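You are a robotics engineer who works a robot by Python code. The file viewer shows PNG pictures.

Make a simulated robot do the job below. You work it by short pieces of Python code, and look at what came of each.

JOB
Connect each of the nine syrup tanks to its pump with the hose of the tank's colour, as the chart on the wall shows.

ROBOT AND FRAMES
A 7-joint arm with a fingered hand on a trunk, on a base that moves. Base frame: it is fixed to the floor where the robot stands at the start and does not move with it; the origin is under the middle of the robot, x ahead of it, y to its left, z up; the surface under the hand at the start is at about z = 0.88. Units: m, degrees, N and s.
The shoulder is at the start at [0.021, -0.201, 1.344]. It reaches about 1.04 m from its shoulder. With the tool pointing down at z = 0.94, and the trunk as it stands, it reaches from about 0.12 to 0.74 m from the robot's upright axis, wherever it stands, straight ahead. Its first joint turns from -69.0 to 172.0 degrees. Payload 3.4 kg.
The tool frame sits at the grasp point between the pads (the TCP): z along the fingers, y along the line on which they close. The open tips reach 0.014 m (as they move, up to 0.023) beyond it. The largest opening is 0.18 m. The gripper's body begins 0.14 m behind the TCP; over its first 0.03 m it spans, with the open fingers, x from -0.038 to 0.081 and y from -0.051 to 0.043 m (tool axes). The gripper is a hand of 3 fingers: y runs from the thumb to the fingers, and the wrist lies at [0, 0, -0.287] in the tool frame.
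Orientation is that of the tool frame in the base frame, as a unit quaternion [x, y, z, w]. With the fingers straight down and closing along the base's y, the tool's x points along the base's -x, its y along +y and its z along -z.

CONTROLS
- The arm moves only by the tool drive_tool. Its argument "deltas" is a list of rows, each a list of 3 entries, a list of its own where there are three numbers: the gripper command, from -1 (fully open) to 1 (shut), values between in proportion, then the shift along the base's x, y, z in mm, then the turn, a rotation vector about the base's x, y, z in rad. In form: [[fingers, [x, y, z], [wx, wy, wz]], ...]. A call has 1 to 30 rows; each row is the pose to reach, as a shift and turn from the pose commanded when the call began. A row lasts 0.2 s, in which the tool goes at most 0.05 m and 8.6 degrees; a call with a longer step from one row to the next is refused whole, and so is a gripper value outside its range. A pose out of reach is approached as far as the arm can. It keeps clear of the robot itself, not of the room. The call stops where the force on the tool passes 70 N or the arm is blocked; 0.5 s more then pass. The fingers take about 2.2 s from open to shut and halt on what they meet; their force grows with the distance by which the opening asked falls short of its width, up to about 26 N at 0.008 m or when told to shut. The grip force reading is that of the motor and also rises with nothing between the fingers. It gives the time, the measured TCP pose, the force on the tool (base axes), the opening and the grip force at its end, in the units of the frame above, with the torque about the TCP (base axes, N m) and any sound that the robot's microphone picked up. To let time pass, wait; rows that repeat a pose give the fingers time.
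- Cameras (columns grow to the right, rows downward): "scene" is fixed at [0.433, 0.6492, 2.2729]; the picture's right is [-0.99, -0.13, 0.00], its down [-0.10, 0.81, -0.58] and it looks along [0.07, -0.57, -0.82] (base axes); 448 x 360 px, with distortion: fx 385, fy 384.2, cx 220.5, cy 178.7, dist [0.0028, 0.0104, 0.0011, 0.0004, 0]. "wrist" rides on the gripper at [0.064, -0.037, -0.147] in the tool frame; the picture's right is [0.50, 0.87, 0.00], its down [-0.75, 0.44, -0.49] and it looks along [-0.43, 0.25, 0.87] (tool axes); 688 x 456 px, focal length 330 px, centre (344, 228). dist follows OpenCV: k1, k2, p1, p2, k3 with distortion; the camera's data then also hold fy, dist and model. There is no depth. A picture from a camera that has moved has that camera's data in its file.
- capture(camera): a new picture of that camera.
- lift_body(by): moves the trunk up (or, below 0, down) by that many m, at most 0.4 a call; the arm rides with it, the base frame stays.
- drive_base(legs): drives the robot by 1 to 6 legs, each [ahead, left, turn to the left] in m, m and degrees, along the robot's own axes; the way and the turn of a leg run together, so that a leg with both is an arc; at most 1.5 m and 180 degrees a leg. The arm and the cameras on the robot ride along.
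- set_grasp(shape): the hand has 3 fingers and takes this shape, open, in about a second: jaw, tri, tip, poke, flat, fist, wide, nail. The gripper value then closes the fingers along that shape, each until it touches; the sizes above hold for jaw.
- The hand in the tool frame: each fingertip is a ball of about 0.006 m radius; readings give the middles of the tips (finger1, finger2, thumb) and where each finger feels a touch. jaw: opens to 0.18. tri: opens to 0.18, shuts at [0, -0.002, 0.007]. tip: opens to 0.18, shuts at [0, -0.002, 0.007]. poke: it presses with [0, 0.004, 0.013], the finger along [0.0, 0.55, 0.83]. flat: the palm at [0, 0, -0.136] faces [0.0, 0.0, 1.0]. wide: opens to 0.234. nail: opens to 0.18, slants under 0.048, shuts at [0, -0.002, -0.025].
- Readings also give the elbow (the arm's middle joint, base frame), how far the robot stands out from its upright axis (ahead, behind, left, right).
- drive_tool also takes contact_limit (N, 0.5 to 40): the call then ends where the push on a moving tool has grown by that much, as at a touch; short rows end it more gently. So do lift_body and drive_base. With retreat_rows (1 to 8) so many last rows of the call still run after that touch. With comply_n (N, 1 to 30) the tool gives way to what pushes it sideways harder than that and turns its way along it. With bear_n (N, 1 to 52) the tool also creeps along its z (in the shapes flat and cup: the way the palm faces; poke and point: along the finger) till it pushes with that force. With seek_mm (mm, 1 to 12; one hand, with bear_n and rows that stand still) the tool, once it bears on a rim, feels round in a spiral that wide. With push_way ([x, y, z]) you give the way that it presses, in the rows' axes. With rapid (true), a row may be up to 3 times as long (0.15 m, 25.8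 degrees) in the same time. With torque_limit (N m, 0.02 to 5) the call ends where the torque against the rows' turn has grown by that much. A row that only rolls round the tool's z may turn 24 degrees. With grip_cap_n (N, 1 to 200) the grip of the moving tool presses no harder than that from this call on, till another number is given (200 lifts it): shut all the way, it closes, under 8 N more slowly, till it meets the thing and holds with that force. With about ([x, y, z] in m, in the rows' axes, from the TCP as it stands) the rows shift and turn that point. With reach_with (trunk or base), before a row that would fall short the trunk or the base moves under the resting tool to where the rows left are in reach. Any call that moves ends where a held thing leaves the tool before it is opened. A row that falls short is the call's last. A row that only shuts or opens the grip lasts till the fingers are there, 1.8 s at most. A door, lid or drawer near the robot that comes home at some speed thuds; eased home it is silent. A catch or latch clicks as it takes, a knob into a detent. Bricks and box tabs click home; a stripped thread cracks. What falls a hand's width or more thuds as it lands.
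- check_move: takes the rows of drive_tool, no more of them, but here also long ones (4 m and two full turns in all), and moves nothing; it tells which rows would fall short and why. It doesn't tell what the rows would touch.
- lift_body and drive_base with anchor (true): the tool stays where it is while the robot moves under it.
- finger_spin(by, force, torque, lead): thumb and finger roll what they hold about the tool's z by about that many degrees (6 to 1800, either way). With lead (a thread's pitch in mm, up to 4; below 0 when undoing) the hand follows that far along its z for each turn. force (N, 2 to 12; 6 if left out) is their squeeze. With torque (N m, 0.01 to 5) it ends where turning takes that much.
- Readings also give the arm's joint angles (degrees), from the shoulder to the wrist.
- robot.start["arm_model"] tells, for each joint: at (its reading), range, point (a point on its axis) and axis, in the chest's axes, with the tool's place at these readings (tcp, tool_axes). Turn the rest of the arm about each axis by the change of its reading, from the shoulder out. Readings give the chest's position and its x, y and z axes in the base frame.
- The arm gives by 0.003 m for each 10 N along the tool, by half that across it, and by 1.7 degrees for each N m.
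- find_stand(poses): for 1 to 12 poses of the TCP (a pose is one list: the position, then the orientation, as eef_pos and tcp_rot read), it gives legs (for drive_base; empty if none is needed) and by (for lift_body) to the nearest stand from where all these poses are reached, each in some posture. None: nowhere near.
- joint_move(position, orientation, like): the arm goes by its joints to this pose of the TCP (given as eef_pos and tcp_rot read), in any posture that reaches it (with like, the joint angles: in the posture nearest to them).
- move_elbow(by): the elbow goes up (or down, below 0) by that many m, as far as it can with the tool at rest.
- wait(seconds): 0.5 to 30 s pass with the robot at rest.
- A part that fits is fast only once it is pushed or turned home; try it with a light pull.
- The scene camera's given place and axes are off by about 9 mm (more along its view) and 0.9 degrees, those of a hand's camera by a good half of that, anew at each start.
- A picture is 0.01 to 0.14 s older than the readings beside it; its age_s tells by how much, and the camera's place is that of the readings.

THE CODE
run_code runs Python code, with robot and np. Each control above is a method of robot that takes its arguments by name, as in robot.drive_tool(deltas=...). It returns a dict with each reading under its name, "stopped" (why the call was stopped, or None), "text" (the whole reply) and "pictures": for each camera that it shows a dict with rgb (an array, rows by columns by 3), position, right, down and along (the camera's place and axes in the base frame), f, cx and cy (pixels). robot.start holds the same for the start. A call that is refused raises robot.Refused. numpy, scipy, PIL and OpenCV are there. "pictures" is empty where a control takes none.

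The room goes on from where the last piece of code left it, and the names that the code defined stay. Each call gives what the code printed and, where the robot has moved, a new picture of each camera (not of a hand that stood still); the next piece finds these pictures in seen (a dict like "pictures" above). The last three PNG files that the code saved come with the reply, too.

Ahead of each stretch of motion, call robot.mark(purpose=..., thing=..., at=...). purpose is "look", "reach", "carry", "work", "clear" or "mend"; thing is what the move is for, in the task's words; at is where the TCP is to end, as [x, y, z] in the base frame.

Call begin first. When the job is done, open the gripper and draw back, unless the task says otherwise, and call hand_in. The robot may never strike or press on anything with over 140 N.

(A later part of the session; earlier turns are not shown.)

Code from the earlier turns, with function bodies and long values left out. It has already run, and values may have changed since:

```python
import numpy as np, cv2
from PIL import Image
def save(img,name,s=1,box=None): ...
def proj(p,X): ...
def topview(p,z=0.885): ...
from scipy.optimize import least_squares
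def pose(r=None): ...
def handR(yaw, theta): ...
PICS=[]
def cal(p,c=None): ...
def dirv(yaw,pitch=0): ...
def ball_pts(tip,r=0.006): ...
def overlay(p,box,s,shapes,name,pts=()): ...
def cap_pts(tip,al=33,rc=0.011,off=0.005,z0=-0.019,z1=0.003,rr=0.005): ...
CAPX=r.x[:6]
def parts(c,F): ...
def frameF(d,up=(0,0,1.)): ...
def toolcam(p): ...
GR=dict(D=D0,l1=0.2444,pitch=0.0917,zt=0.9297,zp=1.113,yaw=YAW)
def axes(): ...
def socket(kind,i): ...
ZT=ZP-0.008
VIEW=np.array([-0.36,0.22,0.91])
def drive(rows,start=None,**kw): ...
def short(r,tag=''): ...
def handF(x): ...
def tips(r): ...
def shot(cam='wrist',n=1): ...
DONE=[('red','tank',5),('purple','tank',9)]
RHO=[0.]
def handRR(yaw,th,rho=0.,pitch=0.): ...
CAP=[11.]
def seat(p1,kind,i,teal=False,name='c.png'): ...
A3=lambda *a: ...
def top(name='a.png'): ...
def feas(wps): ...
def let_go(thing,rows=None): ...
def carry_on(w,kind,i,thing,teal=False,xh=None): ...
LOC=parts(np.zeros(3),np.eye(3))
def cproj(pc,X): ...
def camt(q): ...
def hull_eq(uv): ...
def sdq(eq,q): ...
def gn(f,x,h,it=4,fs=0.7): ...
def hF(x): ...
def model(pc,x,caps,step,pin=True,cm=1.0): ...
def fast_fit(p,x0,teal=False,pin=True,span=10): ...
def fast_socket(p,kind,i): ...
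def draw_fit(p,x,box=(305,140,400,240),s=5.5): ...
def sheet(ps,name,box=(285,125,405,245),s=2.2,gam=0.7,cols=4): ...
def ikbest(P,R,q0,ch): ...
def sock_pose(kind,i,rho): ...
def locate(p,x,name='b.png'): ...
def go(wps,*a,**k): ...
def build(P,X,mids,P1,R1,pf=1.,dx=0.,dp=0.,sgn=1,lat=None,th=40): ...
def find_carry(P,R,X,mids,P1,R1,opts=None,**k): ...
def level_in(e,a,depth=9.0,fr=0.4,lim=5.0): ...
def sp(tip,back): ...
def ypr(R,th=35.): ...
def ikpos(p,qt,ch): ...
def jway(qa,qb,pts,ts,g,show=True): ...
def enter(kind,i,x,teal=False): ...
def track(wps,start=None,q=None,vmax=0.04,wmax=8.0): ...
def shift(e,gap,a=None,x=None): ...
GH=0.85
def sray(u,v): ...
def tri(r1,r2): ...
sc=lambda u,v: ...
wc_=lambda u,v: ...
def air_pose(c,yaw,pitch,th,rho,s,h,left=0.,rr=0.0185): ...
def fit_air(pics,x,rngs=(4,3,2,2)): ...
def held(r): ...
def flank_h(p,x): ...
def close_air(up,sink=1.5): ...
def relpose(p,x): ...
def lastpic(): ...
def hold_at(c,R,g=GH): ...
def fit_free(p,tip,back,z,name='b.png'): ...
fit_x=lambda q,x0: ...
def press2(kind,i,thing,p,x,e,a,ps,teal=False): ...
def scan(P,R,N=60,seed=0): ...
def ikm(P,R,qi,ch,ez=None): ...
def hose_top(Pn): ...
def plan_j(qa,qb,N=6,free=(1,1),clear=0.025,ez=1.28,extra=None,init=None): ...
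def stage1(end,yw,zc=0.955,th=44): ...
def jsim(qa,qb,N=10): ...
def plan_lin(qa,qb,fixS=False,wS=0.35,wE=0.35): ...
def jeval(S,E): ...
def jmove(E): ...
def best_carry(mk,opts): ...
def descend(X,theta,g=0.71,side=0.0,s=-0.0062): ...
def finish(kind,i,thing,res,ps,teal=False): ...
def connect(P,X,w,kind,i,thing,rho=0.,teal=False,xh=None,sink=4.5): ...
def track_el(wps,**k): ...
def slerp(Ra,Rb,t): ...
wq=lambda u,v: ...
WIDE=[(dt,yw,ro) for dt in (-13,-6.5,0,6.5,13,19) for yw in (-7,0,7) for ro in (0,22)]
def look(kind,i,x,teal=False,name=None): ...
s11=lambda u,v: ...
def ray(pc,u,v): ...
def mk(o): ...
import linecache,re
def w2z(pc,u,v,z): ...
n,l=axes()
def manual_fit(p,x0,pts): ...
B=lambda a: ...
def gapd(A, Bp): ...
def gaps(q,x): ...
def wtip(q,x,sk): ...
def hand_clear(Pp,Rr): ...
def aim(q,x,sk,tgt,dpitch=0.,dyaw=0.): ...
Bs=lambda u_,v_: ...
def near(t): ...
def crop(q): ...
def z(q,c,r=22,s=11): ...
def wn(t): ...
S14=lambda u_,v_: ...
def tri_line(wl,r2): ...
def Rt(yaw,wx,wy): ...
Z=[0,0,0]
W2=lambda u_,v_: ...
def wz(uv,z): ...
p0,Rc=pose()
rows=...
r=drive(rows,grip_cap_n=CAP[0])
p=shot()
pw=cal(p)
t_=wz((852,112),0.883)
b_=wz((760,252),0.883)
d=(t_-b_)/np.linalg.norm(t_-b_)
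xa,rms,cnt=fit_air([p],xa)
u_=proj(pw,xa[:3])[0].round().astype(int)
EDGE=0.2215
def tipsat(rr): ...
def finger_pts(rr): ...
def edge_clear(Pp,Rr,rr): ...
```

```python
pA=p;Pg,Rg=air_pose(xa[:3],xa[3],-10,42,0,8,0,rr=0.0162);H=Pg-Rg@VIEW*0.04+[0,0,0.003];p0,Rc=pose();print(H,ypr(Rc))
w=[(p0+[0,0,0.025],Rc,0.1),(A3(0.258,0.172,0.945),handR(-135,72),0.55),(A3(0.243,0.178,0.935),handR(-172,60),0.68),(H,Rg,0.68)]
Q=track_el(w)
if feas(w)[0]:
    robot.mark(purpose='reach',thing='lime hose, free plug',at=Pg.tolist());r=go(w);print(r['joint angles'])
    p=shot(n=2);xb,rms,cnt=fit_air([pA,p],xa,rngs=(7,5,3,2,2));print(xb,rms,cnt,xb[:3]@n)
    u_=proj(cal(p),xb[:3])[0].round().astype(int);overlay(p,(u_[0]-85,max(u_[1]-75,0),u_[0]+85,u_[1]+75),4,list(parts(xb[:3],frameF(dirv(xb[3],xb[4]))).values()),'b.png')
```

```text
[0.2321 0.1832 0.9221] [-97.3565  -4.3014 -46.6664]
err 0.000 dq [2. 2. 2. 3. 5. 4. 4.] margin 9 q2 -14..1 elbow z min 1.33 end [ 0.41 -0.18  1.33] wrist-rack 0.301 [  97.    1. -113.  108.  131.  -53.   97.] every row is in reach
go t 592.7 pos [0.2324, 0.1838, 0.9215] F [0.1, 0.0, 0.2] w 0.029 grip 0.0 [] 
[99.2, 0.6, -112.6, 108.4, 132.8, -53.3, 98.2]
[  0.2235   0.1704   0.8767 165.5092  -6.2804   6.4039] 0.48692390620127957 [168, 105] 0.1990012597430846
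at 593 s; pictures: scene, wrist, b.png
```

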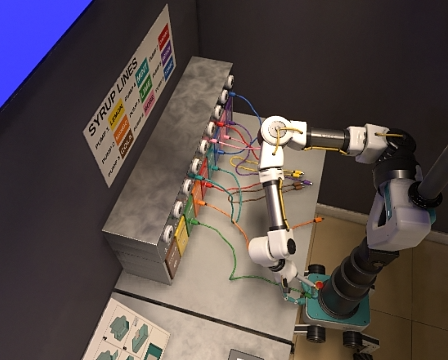

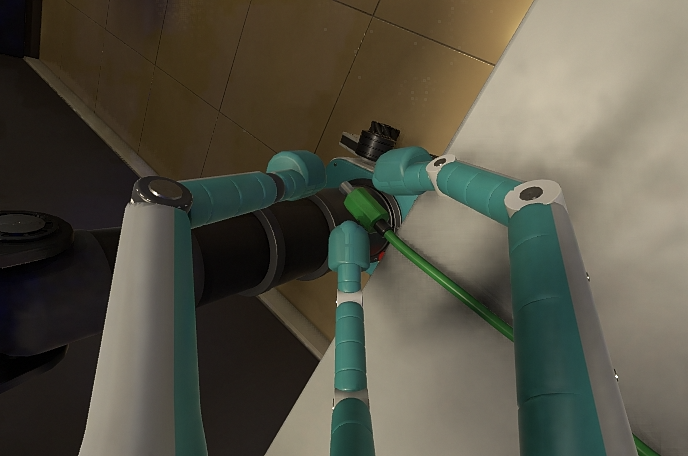

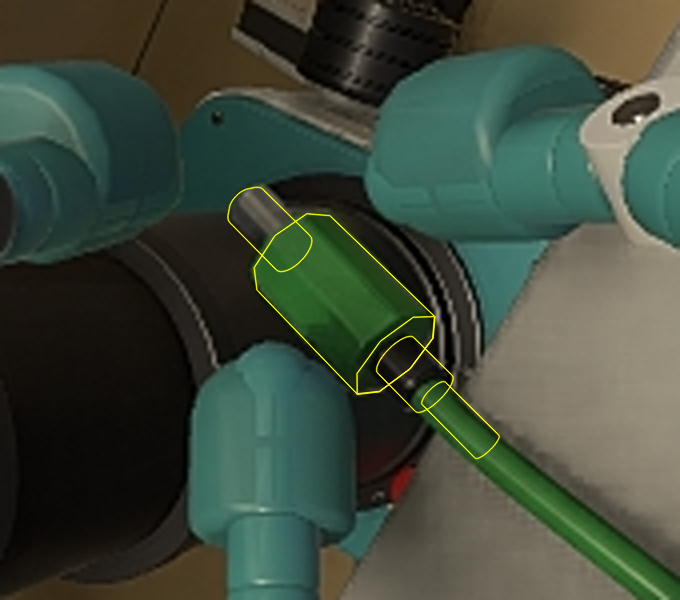

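```python
Pg,Rg=air_pose(xb[:3],xb[3],-10,42,0,7.5,-0.5,rr=0.0162);print(edge_clear(Pg,Rg,0.019));dv=dirv(xb[3])
r=go([(Pg+[0,0,0.018],Rg,0.69),(Pg,Rg,0.69)],vmax=0.012,tag='down')
r=drive([[0.78,Z,Z],[GH,Z,Z],[GH,Z,Z]],grip_cap_n=CAP[0]);short(r,'pinch');tips(r)
if held(r):
    robot.mark(purpose='carry',thing='lime hose plug, further out over the edge',at=(Pg+dv*0.03).tolist())
    r=go([(Pg+dv*0.031+[0,0,-0.004],Rg,GH)],vmax=0.01,tag='out');tips(r)
    pB=shot()
    r=drive([[0.76,Z,Z],[0.69,Z,Z],[0.69,Z,Z]]);short(r,'open');tips(r)
p=shot(n=2);Image.fromarray(cv2.resize(p['rgb'][100:320,260:520],None,fx=4,fy=4,interpolation=cv2.INTER_CUBIC)).save('b.png')
```

```text
2.9845615750467847
down t 594.3 pos [0.2147, 0.1716, 0.885] F [-0.8, -0.5, 1.0] w 0.0272 grip 0.0 ['touch: [[0.0371, 0.0256, -0.0138], -, -]'] 
pinch t 595.4 pos [0.2149, 0.1716, 0.8848] F [-0.2, 0.7, -0.5] w 0.0205 grip 11.4 ['mean force: [-0.21, -0.01, -0.01]', 'touch: [[0.0076, 0.0035, 0.0058], [-0.0062, 0.0037, 0.0049], [-0.0009, -0.0073, 0.0046]]'] 
   tips [[10.8, 6.0, 5.3], [-11.2, 4.8, 6.7], [0.3, -10.6, 4.5]] D 16.0
out t 597.2 pos [0.1847, 0.1806, 0.8824] F [0.4, -0.3, -0.5] w 0.0212 grip 10.8 ['touch: [[0.009, 0.0049, 0.006], [-0.0068, 0.0047, 0.0045], [0.0, -0.0082, 0.0053]]'] 
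   tips [[10.8, 6.0, 5.3], [-10.1, 6.0, 5.8], [0.5, -11.4, 4.1]] D 17.4
open t 598.8 pos [0.1849, 0.1807, 0.8826] F [0.7, -0.3, -0.4] w 0.0277 grip 0.1 ['mean force: [0.34, -0.12, -0.21]'] 
   tips [[14.4, 8.0, 5.5], [-13.5, 8.1, 4.7], [-0.2, -15.4, 4.2]] D 23.5
at 600 s; pictures: scene, wrist, b.png
```

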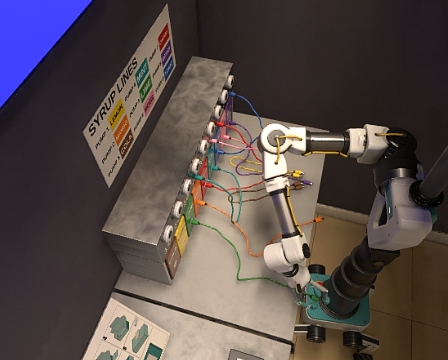

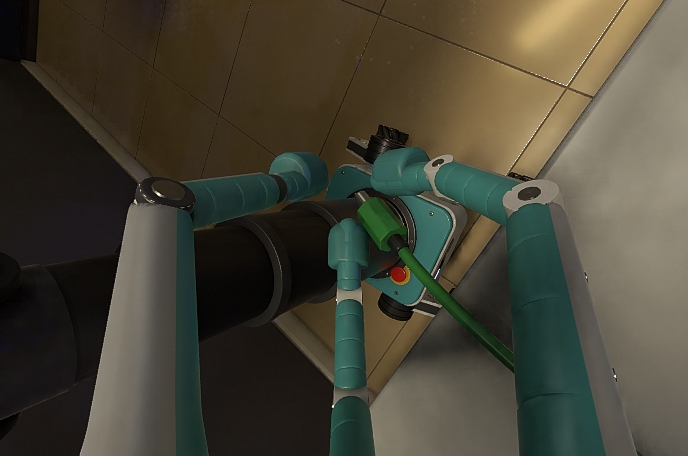

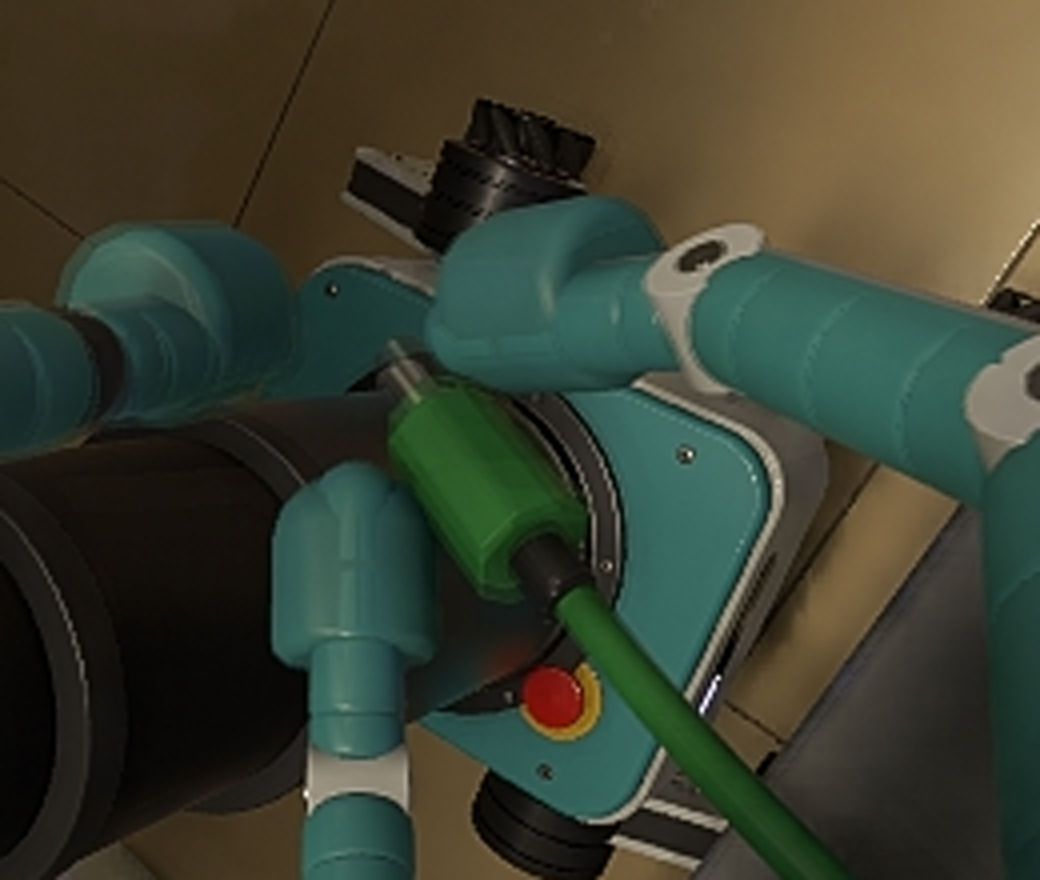

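```python
p=shot(n=2);pw=cal(p)
def fit_tool(p,x0,pts,sig=(0.01,0.01,0.01,15,15)):
    pc=camt(toolcam(p))
    def f(x):
        F=hF(x);res=[]
        for k,uvs in pts.items(): res+=list(sdq(hull_eq(cproj(pc,x[:3]+LOC[k]@F.T)),np.array(uvs,float))/0.6)
        return np.r_[res,(x[:5]-x0[:5])/np.array(sig)]
    s=least_squares(f,x0,x_scale=[1e-3]*3+[2]*3);return s.x,s.fun
Image.fromarray(cv2.resize(p['rgb'][170:290,330:450],None,fx=8,fy=8,interpolation=cv2.INTER_CUBIC)).save('a.png')
Image.fromarray(cv2.resize(pB['rgb'][140:290,300:450],None,fx=6,fy=6,interpolation=cv2.INTER_CUBIC)).save('c.png')
c0=w2z(pw,381,222,0.874);print(c0)
out=[]
for yw in (150,160,170):
    for pt in (-5,-20):
        x_,rms,cnt=fit_air([p],np.r_[c0,yw,pt,6],rngs=(5,4,3,2,2));out.append((rms,x_));print(x_.round(4),round(rms,2),cnt,round(x_[:3]@n,4))
xc=min(out,key=lambda a:a[0])[1]
u_=proj(pw,xc[:3])[0].round().astype(int);overlay(p,(u_[0]-65,max(u_[1]-60,0),u_[0]+85,u_[1]+95),5,list(parts(xc[:3],frameF(dirv(xc[3],xc[4]))).values()),'b.png')
```

```text
[0.2008 0.1777 0.874 ]
[  0.1976   0.1745   0.8648 168.0256 -27.2897   8.4727] 0.49 [132] 0.1727
[  0.1976   0.1746   0.8649 168.1425 -27.4928   8.8932] 0.47 [132] 0.1728
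[  0.1974   0.1744   0.8643 167.4636 -26.5328   5.6902] 0.42 [131] 0.1726
[  0.1976   0.1746   0.8649 168.1237 -27.4588   8.5854] 0.46 [132] 0.1728
[  0.1974   0.1744   0.8644 167.4004 -26.2237   3.6947] 0.45 [132] 0.1726
[  0.1974   0.1744   0.8643 167.5778 -26.577    6.3598] 0.42 [131] 0.1726
at 600 s; pictures: a.png, c.png, b.png
```

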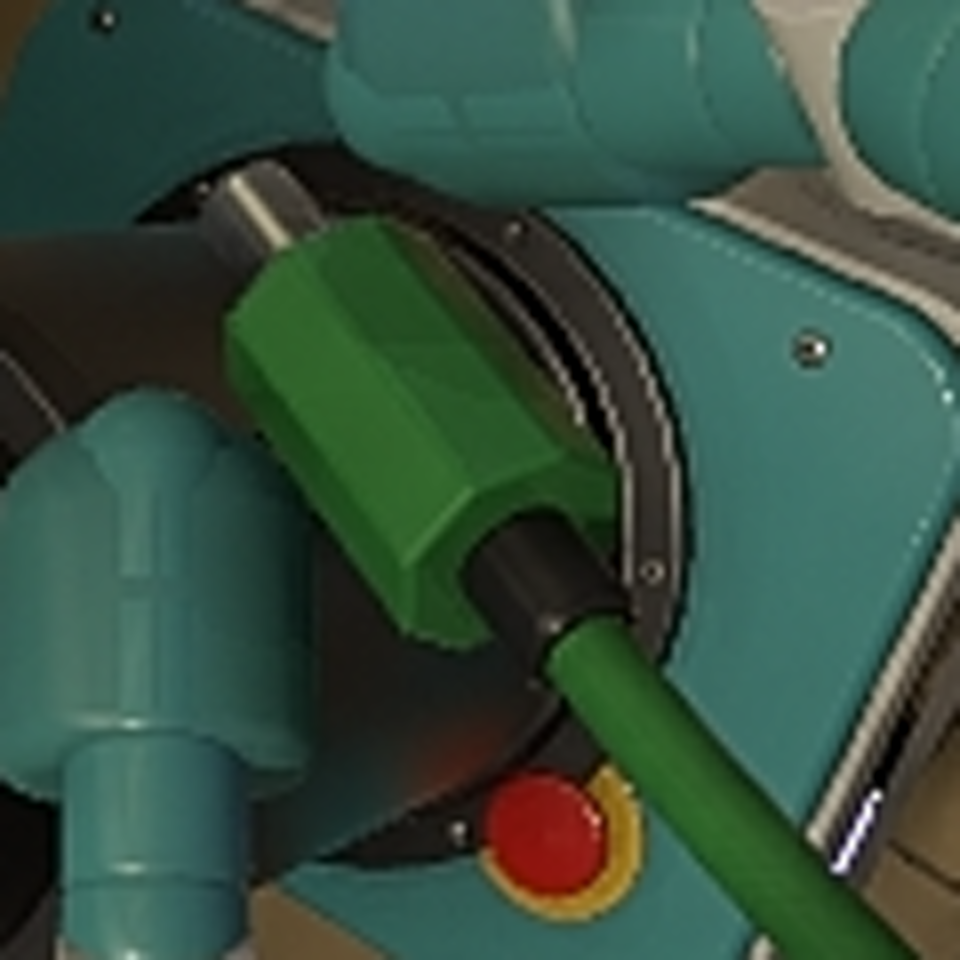

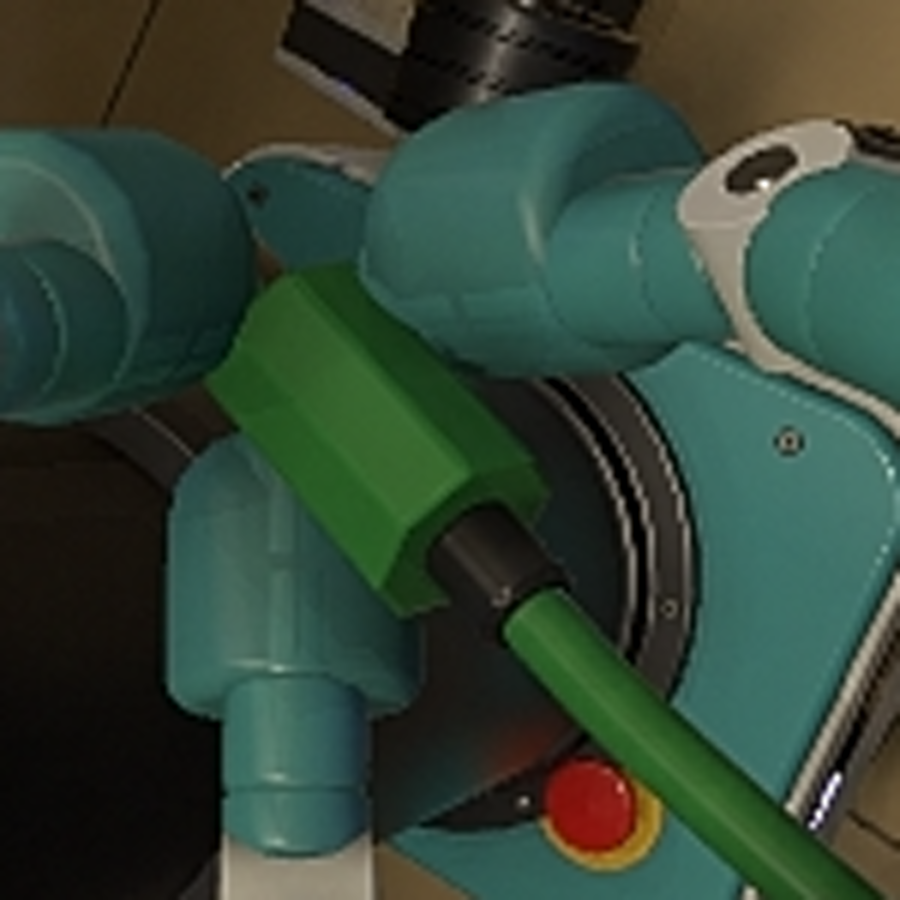

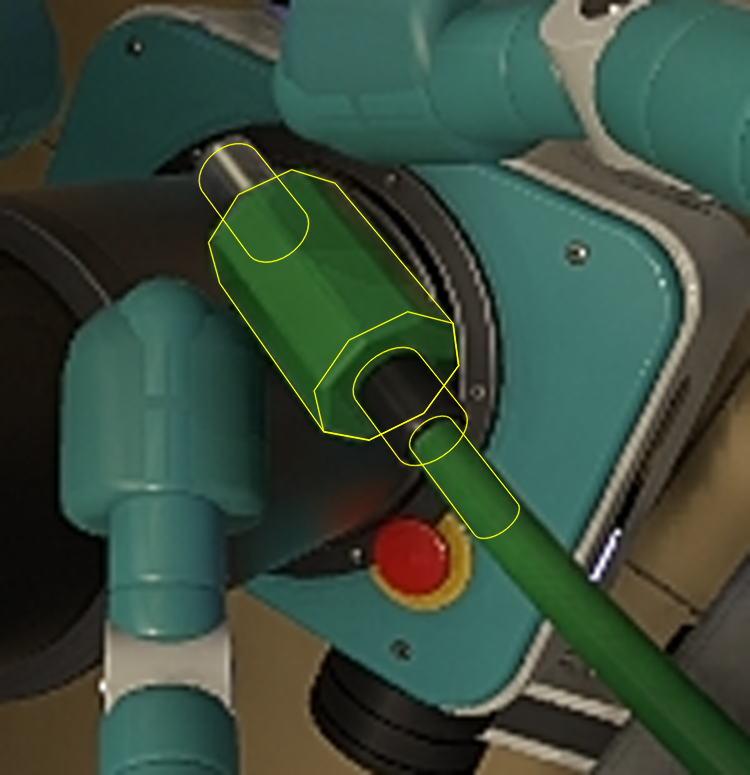

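```python
for th in (30,33,36,40):
    print(th,[(s_,h_,float(round(edge_clear(*air_pose(xc[:3],xc[3],xc[4],th,0,s_,h_,rr=0.0152),0.0195),1))) for s_ in (-7,-5) for h_ in (-5,-7,-9)])
Pg,Rg=air_pose(xc[:3],xc[3],xc[4],33,0,-6.5,-7,rr=0.0152);F=frameF(dirv(xc[3],xc[4]))
print(Pg,'open tips in plug frame',((Pg+tipsat(0.0185)@Rg.T-xc[:3])@F*1000).round(1).tolist(),'now',((pose()[0]+p['tips']@pose()[1].T-xc[:3])@F*1000).round(1).tolist())
print('plug in tool',(Rg.T@(xc[:3]-Pg)*1000).round(1))
XD=np.r_[Rg.T@(xc[:3]-Pg),33,0,0];XD[2]+=0.001
def sock_pose_x(kind,i,rho,x,gap=0.008,off=(0,0,1.5)):
    n,l=axes();R=handRR(360+GR['yaw'],x[3],rho);tip=x[:3]+handF(np.r_[x[:4],0,0])[:,0]*0.027
    return socket(kind,i)-n*gap+(n*off[0]+l*off[1]+np.array([0,0,off[2]]))/1000-R@tip,R
def mkg(rho,g=1.0):
    P1,R1=sock_pose_x('pump',5,rho,XD)
    W=[(Pg+[0,0,0.012],handRR(xc[3],33,0,-22),g),(Pg+[0.004,-0.006,0.045],handRR(xc[3]+6,33,0,-8),g)]
    for x_,y_,z_,yw,ro,pt in ((0.235,0.08,0.96,195,0.2,0),(0.30,-0.04,1.0,228,0.45,0),(0.39,-0.13,1.06,265,0.75,0),(0.48,-0.18,1.11,303,0.95,0),(0.56,-0.195,1.13,336,1,0)):
        W.append((A3(x_,y_,z_),handRR(yw,33,ro*rho,pt),g))
    return W+[(P1-n*0.016+[0,0,0.001],R1,g),(P1,R1,g)]
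for rho in (0,25,40,50):
    wc=mkg(rho);print(rho,end=' ');Q=track_el([(Pg,Rg,0.69)]+wc)
```

```text
30 [(-7, -5, -0.2), (-7, -7, -1.4), (-7, -9, -2.5), (-5, -5, 1.0), (-5, -7, -0.4), (-5, -9, -2.1)]
33 [(-7, -5, 1.7), (-7, -7, -0.2), (-7, -9, -1.4), (-5, -5, 2.3), (-5, -7, 1.0), (-5, -9, -0.1)]
36 [(-7, -5, 3.7), (-7, -7, 1.8), (-7, -9, -0.1), (-5, -5, 4.2), (-5, -7, 2.5), (-5, -9, 1.1)]
40 [(-7, -5, 6.5), (-7, -7, 4.5), (-7, -9, 2.6), (-5, -5, 7.0), (-5, -7, 5.1), (-5, -9, 3.3)]
[0.2032 0.1731 0.8709] open tips in plug frame [[-7.4, -16.0, -8.4], [-7.4, 16.0, -8.4], [7.7, -0.0, 14.9]] now [[5.1, -17.8, 12.6], [5.2, 10.1, 13.3], [14.3, -3.8, 34.5]]
plug in tool [-0.  -1.8  8.6]
0 err 0.000 dq [18. 13. 14.  6. 18. 12. 20.] margin 0 q2 -3..59 elbow z min 1.27 end [ 0.25 -0.51  1.33] wrist-rack 0.235 [ 102.   58. -117.  138.   23.  -79.  -78.] every row is in reach
25 err 0.000 dq [ 5.  5.  5.  6. 11. 10. 10.] margin 0 q2 -3..34 elbow z min 1.27 end [ 0.31 -0.39  1.47] wrist-rack 0.218 [ 128.   34. -146.  136.   34.  -83.  -72.] every row is in reach
40 err 0.000 dq [ 5.  5.  5.  6. 12. 10. 11.] margin 0 q2 -3..24 elbow z min 1.27 end [ 0.33 -0.34  1.48] wrist-rack 0.202 [ 126.   24. -147.  134.   40.  -90.  -78.] every row is in reach
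50 err 0.000 dq [ 6.  7.  7.  6. 14. 10. 12.] margin 0 q2 -3..20 elbow z min 1.26 end [ 0.35 -0.31  1.48] wrist-rack 0.188 [ 124.   20. -147.  132.   43.  -96.  -82.] every row is in reach
at 600 s; pictures: scene, wrist
```

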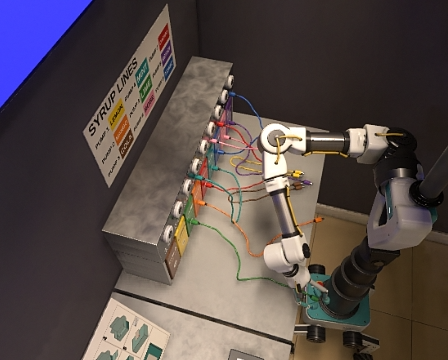

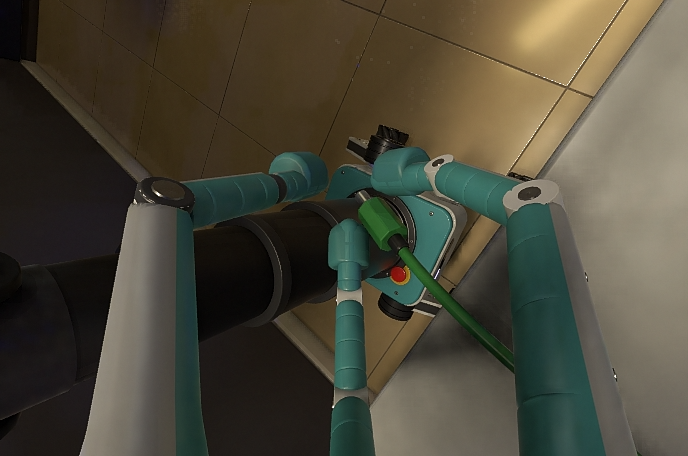

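```python
Pg,Rg=air_pose(xc[:3],xc[3]+2,xc[4],37,0,-5.5,-7.5,rr=0.0152);print(edge_clear(Pg,Rg,0.0195))
Pm,Rm=air_pose(xc[:3],xc[3]+1,xc[4],32,0,-2,7,rr=0.0152)
robot.mark(purpose='reach',thing='lime hose, free plug',at=Pg.tolist())
r=go([(Pm,Rm,0.69),(Pg,Rg,0.69)],vmax=0.007,wmax=4,tag='under');tips(r)
pC=shot()
r=drive([[0.77,[0,0,-0.7],Z],[GH,[0,0,-1],Z],[0.92,[0,0,-1],Z],[0.92,[0,0,-1],Z]],grip_cap_n=16);short(r,'close');tips(r)
p=shot();x=fit_wide(p,np.r_[0,-0.001,0.009,33,0,0],False,hyp=WIDE,span=10,sy=4);p['x']=x
F0=handF(np.r_[x[:5],0]);print((x[:3]*1000).round(1),x[3:].round(1),p['fit'],p['alts'],'tips',((p['tips']-x[:3])@F0*1000).round(1).tolist(),flank_h(p,x))
Image.fromarray(draw_fit(p,p['xraw'],s=7)).save('a.png');Image.fromarray(cv2.resize(pC['rgb'][125:265,285:425],None,fx=6,fy=6,interpolation=cv2.INTER_CUBIC)).save('c.png')
```

```text
3.5328971341338913
under t 601.3 pos [0.2023, 0.1727, 0.8691] F [1.0, -0.5, 0.4] w 0.028 grip 0.1 [] 
   tips [[17.1, 10.3, 7.1], [-16.5, 10.3, 6.5], [0.1, -20.9, 6.8]] D 31.2
close t 603.1 pos [0.2017, 0.1733, 0.867] F [0.7, 0.6, -1.5] w 0.021 grip 14.9 ['mean force: [0.0, -0.11, -0.17]', 'touch: [[0.0091, 0.0064, 0.0064], [-0.007, 0.0041, 0.0034], [0.0015, -0.0075, 0.0057]]'] 
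   tips [[11.7, 7.0, 5.5], [-11.0, 5.3, 5.3], [0.4, -11.0, 5.3]] D 17.1
[2.1 1.5 9. ] [27.4 -5.3 23.6] (184, 0.36) [(np.float64(1.88), [27.0, -5.0]), (np.float64(1.89), [27.0, -5.0]), (np.float64(1.89), [27.0, -5.0])] tips [[-4.8, -10.1, -3.2], [-6.2, 12.5, -1.6], [2.3, 1.9, 12.8]] (np.float64(-0.6305889704500736), np.float64(-5.4600181333467415))
at 604 s; pictures: scene, wrist, a.png, c.png
```

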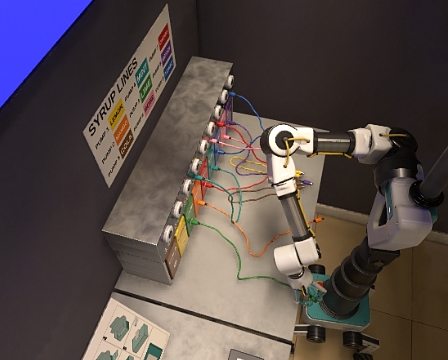

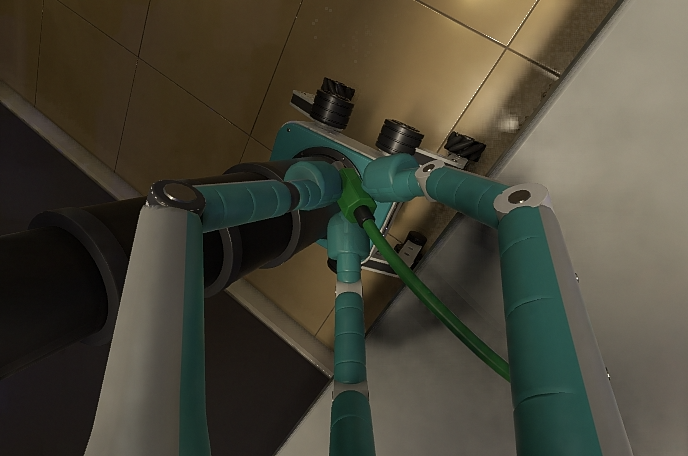

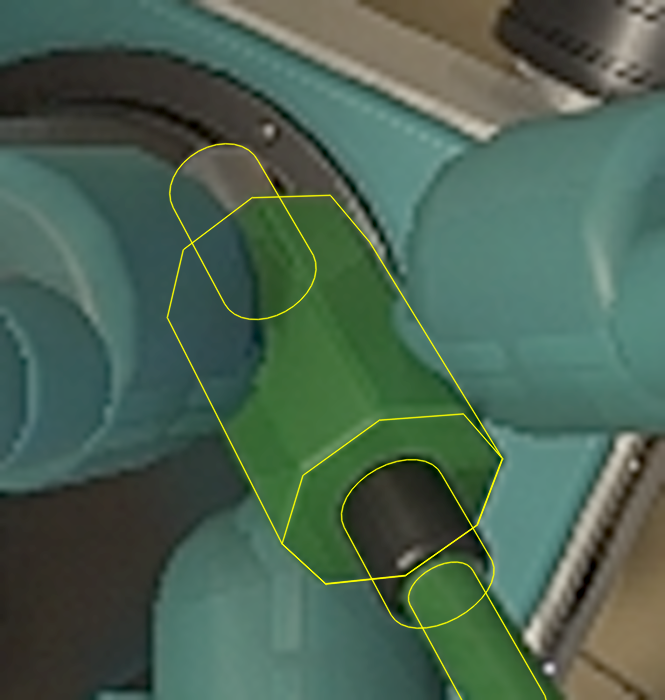

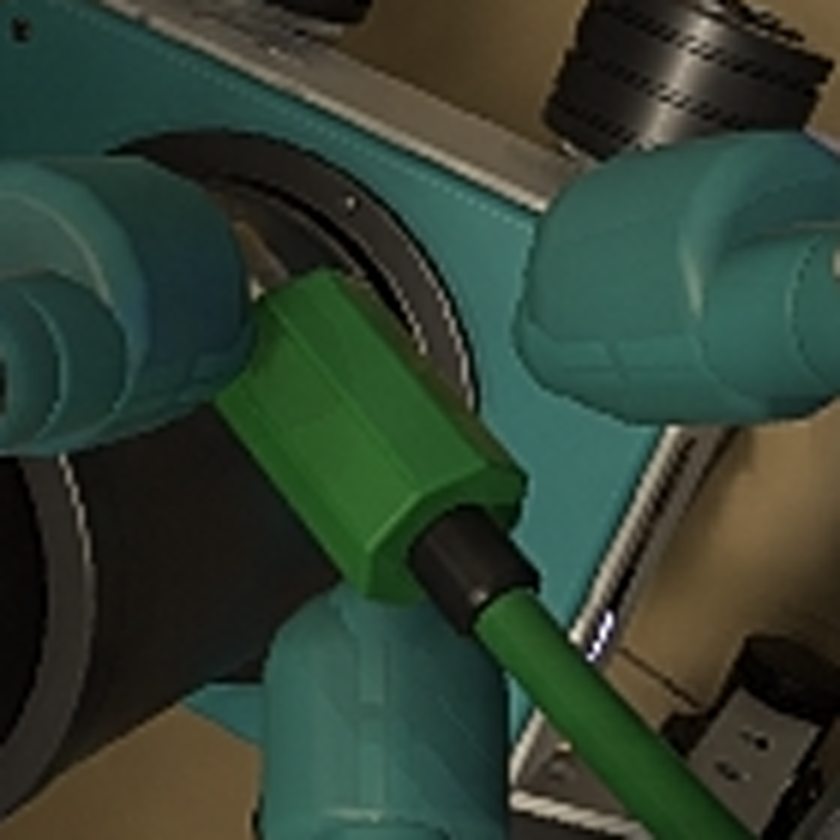

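```python
GH=0.92;XD=np.r_[0.001,0.0015,0.0095,33,0,0];p0,Rc=pose()
def mkg(rho,g=0.92):
    P1,R1=sock_pose_x('pump',5,rho,XD)
    W=[(p0+[0,0,0.014],handRR(169.5,33,0,-26),g),(p0+[0.006,-0.008,0.05],handRR(175,33,0,-12),g)]
    for x_,y_,z_,yw,ro,pt in ((0.24,0.08,0.96,196,0.2,-2),(0.305,-0.04,1.0,228,0.45,0),(0.395,-0.13,1.06,265,0.75,2),(0.485,-0.18,1.11,303,0.95,2),(0.56,-0.195,1.128,336,1,1)):
        W.append((A3(x_,y_,z_),handRR(yw,33,ro*rho,pt),g))
    return W+[(P1-n*0.016+[0,0,0.001],R1,g),(P1,R1,g)]
wc=mkg(48);Q=track_el(wc);RHO[0]=48
if feas(wc)[0]: ok,x,ps=carry_on(wc,'pump',5,'lime hose plug into pump 5')
```

```text
err 0.000 dq [ 6.  7.  8.  6. 13. 10. 12.] margin 0 q2 -9..20 elbow z min 1.27 end [ 0.34 -0.31  1.48] wrist-rack 0.185 [ 125.   20. -147.  132.   43.  -94.  -81.] every row is in reach
go t 612.2 pos [0.6197, -0.1973, 1.1229] F [-0.5, -0.6, -0.6] w 0.0195 grip 16.1 ['touch: [[0.0082, 0.0066, 0.0048], [-0.0052, 0.0073, 0.0043], [0.0011, -0.0073, 0.0074]]'] 
   tips [[10.6, 7.4, 5.2], [-8.9, 7.9, 5.0], [-0.6, -12.2, 5.9]] D 19.9
   cmd-meas [-0.1 -1.5  0.5] [125.3, 18.5, -146.3, 132.3, 44.7, -94.5, -81.0]
look t 612.2 x [2.  1.3 8.9] [13.8 -6.  26.3] err [-9.2 -1.9 -6.2] [ -6.  -19.2] sock [-0.3 -2.   0.9] (26, 54) (180, 0.43) touch [[-4.6, -6.7, -4.1], [-6.6, 6.6, -4.7], [0.5, 1.0, 8.7]]
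shift t 614.4 pos [0.624, -0.1963, 1.1261] F [-0.1, 0.7, -0.4] w 0.0209 grip 16.0 ['touch: [[0.0073, 0.0066, 0.0048], [-0.0057, 0.0064, 0.005], [0.0013, -0.0078, 0.006]]'] 
look t 614.4 x [1.9 1.2 9.3] [ 13.3  -6.4 -17.4] err [-4.1 -0.4  0.5] [ -4.4 -12.8] sock [-0.3 -2.   0.3] (23, 68) (190, 0.41) touch [[-5.0, -6.0, -4.2], [-6.2, 7.0, -4.1], [-1.2, 0.5, 9.5]]
slide t 616.6 pos [0.6309, -0.1961, 1.1256] F [-1.1, 0.5, -1.5] w 0.0208 grip 15.6 ['touch: [[0.0075, 0.0076, 0.006], [-0.0064, 0.0072, 0.0048], [0.001, -0.0081, 0.0066]]'] STOP: stopped in row 5: the force on the tool changed by as much as was asked; the commanded pose now lies on the ro
   tips [[9.7, 7.8, 5.7], [-9.1, 7.6, 5.3], [0.0, -12.8, 5.0]] D 20.5
   travel depth 2.7
look t 616.6 x [1.7 1.2 9.5] [ 11.7  -4.7 -15. ] err [ 2.9 -0.1 -0.1] [ -2.7 -14.4] sock [-0.8 -2.4  0.5] (17, 66) (167, 0.43) touch [[-4.2, -6.2, -5.5], [-6.5, 7.6, -4.9], [-1.0, 0.6, 9.7]]
level t 618.6 pos [0.6309, -0.2003, 1.1229] F [-1.1, 1.1, -0.7] w 0.0214 grip 15.9 ['touch: [[0.009, 0.0064, 0.0052], [-0.0054, 0.0061, 0.0055], [0.0008, -0.0089, 0.006]]'] STOP: stopped in row 4: the force on the tool changed by as much as was asked; the commanded pose now lies on the ro
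   tips [[11.2, 6.6, 4.5], [-10.0, 7.3, 4.7], [0.0, -12.8, 5.0]] D 19.8
look t 618.6 x [2.2 0.3 8.4] [ 14.6  -4.4 -17. ] err [ 3.9 -0.5  0.4] [-2.4 -7.7] sock [-0.  -3.3  1.3] (16, 66) (169, 0.4) touch [[-4.1, -7.1, -5.1], [-4.8, 7.3, -4.8], [-0.1, 1.4, 9.5]]
level t 620.3 pos [0.633, -0.2036, 1.1205] F [-0.4, 2.8, 0.8] w 0.022 grip 16.4 ['touch: [[0.0081, 0.0053, 0.0044], [-0.0062, 0.0059, 0.0043], [0.0011, -0.0092, 0.0063]]'] STOP: stopped in row 4: the force on the tool changed by as much as was asked; the commanded pose now lies on the ro
   tips [[11.2, 6.6, 4.5], [-10.0, 7.3, 4.7], [0.0, -12.8, 5.0]] D 19.8
look t 620.3 x [2.  0.  8.8] [ 17.2  -3.7 -18.1] err [ 7.6 -0.2  0.1] [-1.6 -2. ] sock [-0.6 -2.4  1.5] (13, 64) (165, 0.37) touch [[-5.3, -6.5, -3.7], [-6.5, 7.8, -4.3], [0.3, 0.9, 9.5]]
   flank height -3.94618977372723 along -5.939067764538374
press t 622.3 pos [0.6434, -0.2042, 1.1206] F [-18.9, 3.8, 0.4] w 0.0246 grip 26.1 ['touch: [[0.0075, 0.0079, 0.0042], [-0.0062, 0.0065, 0.004], [0.0013, -0.006, 0.0029]]', 'heard: snap'] 
   tips [[10.0, 8.8, 5.0], [-9.7, 7.8, 4.9], [-1.0, -9.1, 2.0]] D 17.4
pull t 623.5 pos [0.6397, -0.2071, 1.1185] F [6.8, 5.6, 4.3] w 0.0238 grip 26.1 ['touch: [[0.0077, 0.006, 0.0055], [-0.0065, 0.0039, 0.0035], [0.0007, -0.0099, 0.0049]]'] 
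look t 623.5 x [ 1.9 -1.3  9.2] [22.1 -2.6  3.9] err [14.7  0.2  0.6] [-0.8  3. ] sock [-0.3 -3.1  2.3] (10, 58) (161, 0.51) touch [[-6.0, -6.0, -5.4], [-7.7, 8.1, -2.7], [-0.8, 1.2, 9.6]]
   pull 6.0 N, depth 14.7
OK
at 624 s; pictures: scene, wrist, a.png
```

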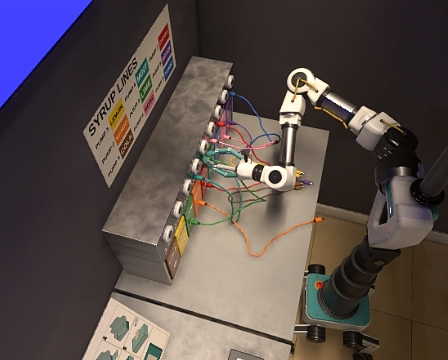

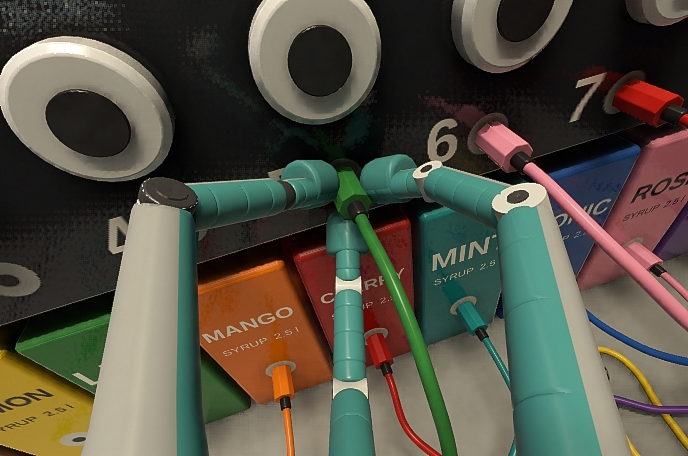

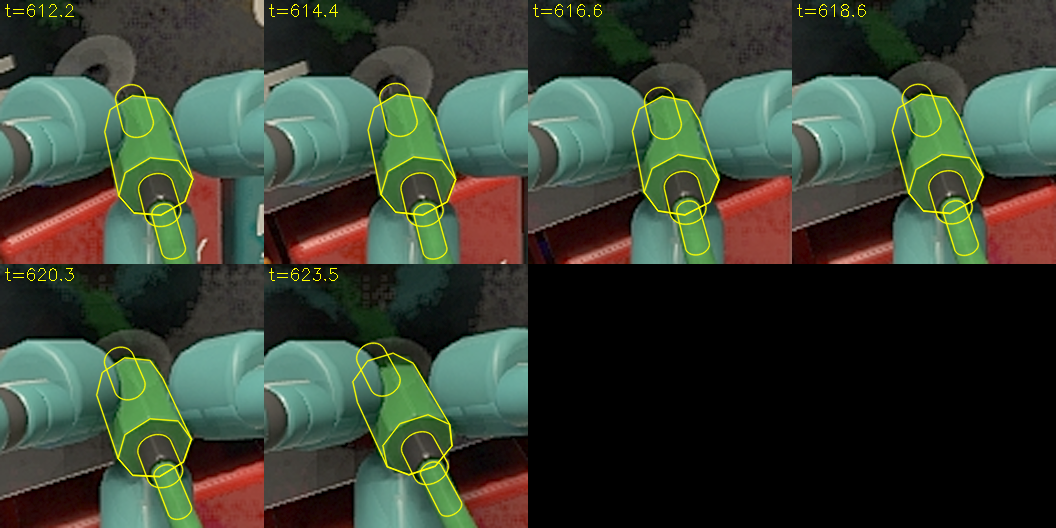

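```python
DONE.append(('pump',5));GH=0.85
ROWD=[(0.76,1.5,1.5),(0.73,1.0,2.5),(0.71,-3,4),(0.70,-15,10),(0.69,-36,24)]
p1=let_go('lime hose plug in pump 5',ROWD);seat(p1,'pump',5)
pS=top('a.png');Image.fromarray(pS['rgb'][120:290,170:340]).resize((1190,1190),Image.LANCZOS).save('b.png');print(DONE)
```

```text
let go t 625.2 pos [0.6019, -0.1884, 1.1319] F [-0.2, 0.4, 0.0] w 0.0272 grip 0.0 [] 
[('red', 'tank', 5), ('purple', 'tank', 9), ('blue', 'tank', 7), ('pink', 'tank', 8), ('blue', 'pump', 9), ('red', 'pump', 7), ('green', 'tank', 3), ('teal', 'tank', 6), ('pink', 'pump', 6), ('orange', 'tank', 4), ('teal', 'pump', 4), ('pump', 5)]
at 625 s; pictures: scene, wrist, c.png, a.png, b.png
```

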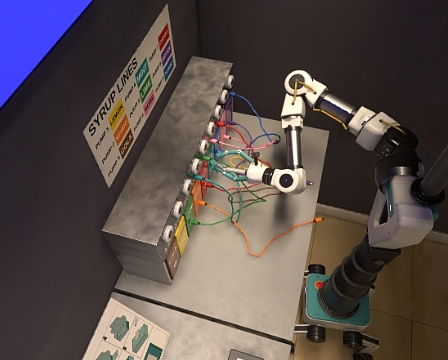

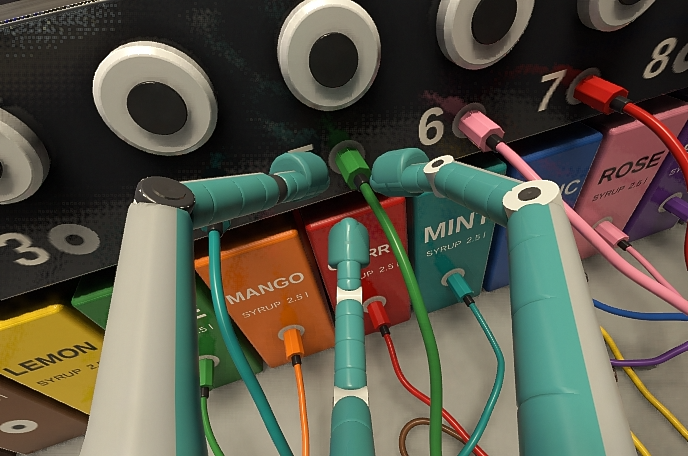

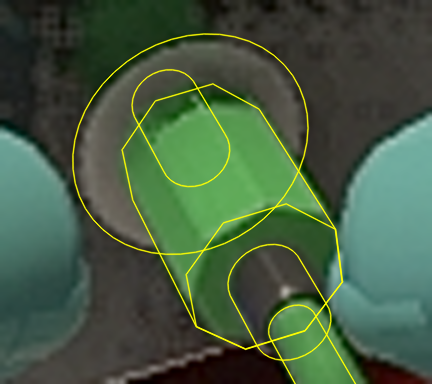

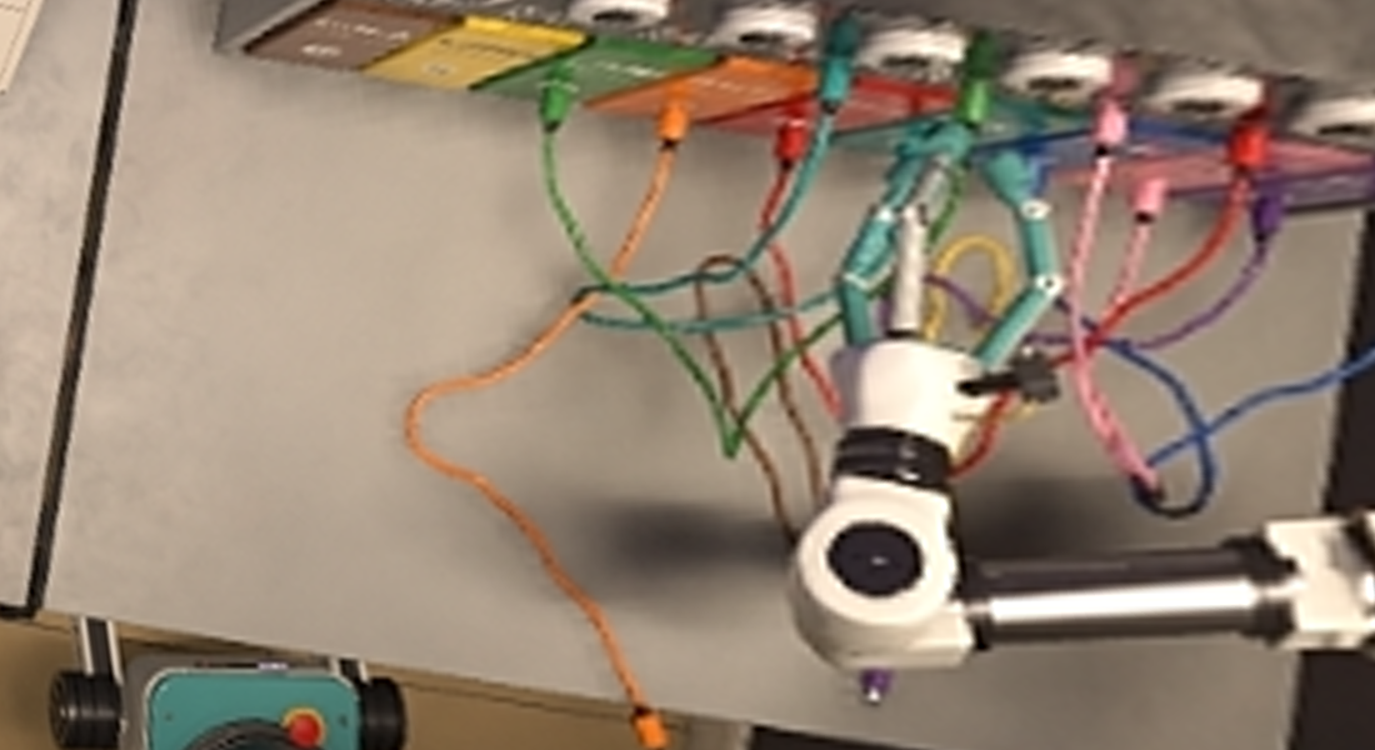

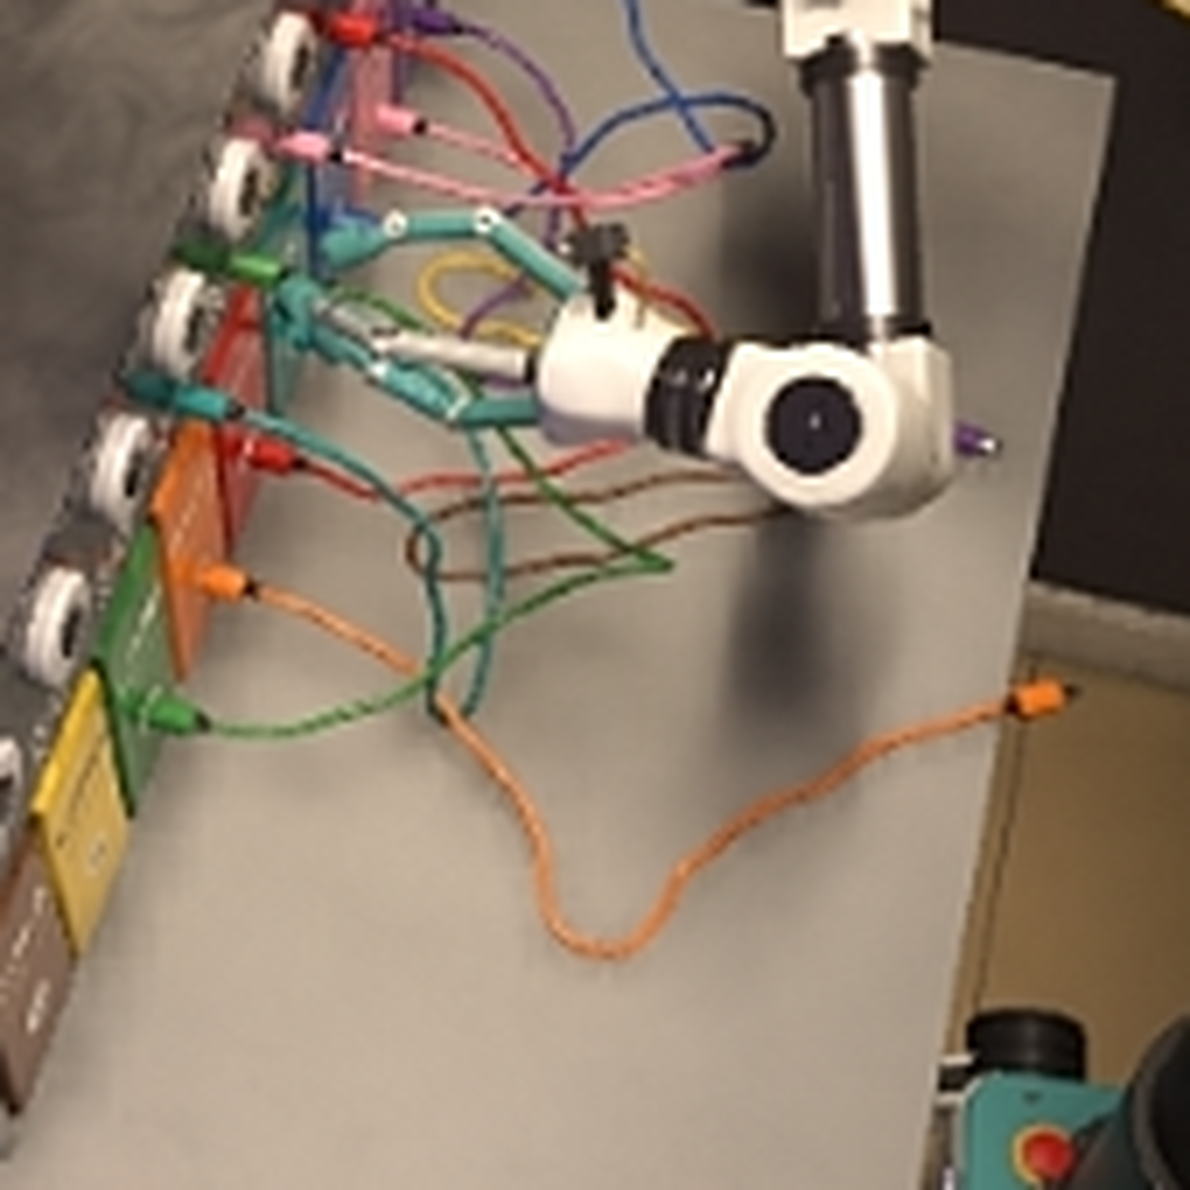

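```python
DONE[-1]=('green','pump',5)
keys=sorted([k for k,v in linecache.cache.items() if k.startswith('code') and len(v)==4],key=lambda k:int(k[4:]))
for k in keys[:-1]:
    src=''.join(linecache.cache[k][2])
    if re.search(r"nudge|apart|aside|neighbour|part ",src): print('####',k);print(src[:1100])
q=near(581.9);tv=topview(q);save(tv,'a.png',5,box=(930,640,1170,830))
```

```text
at 625 s; pictures: a.png
```

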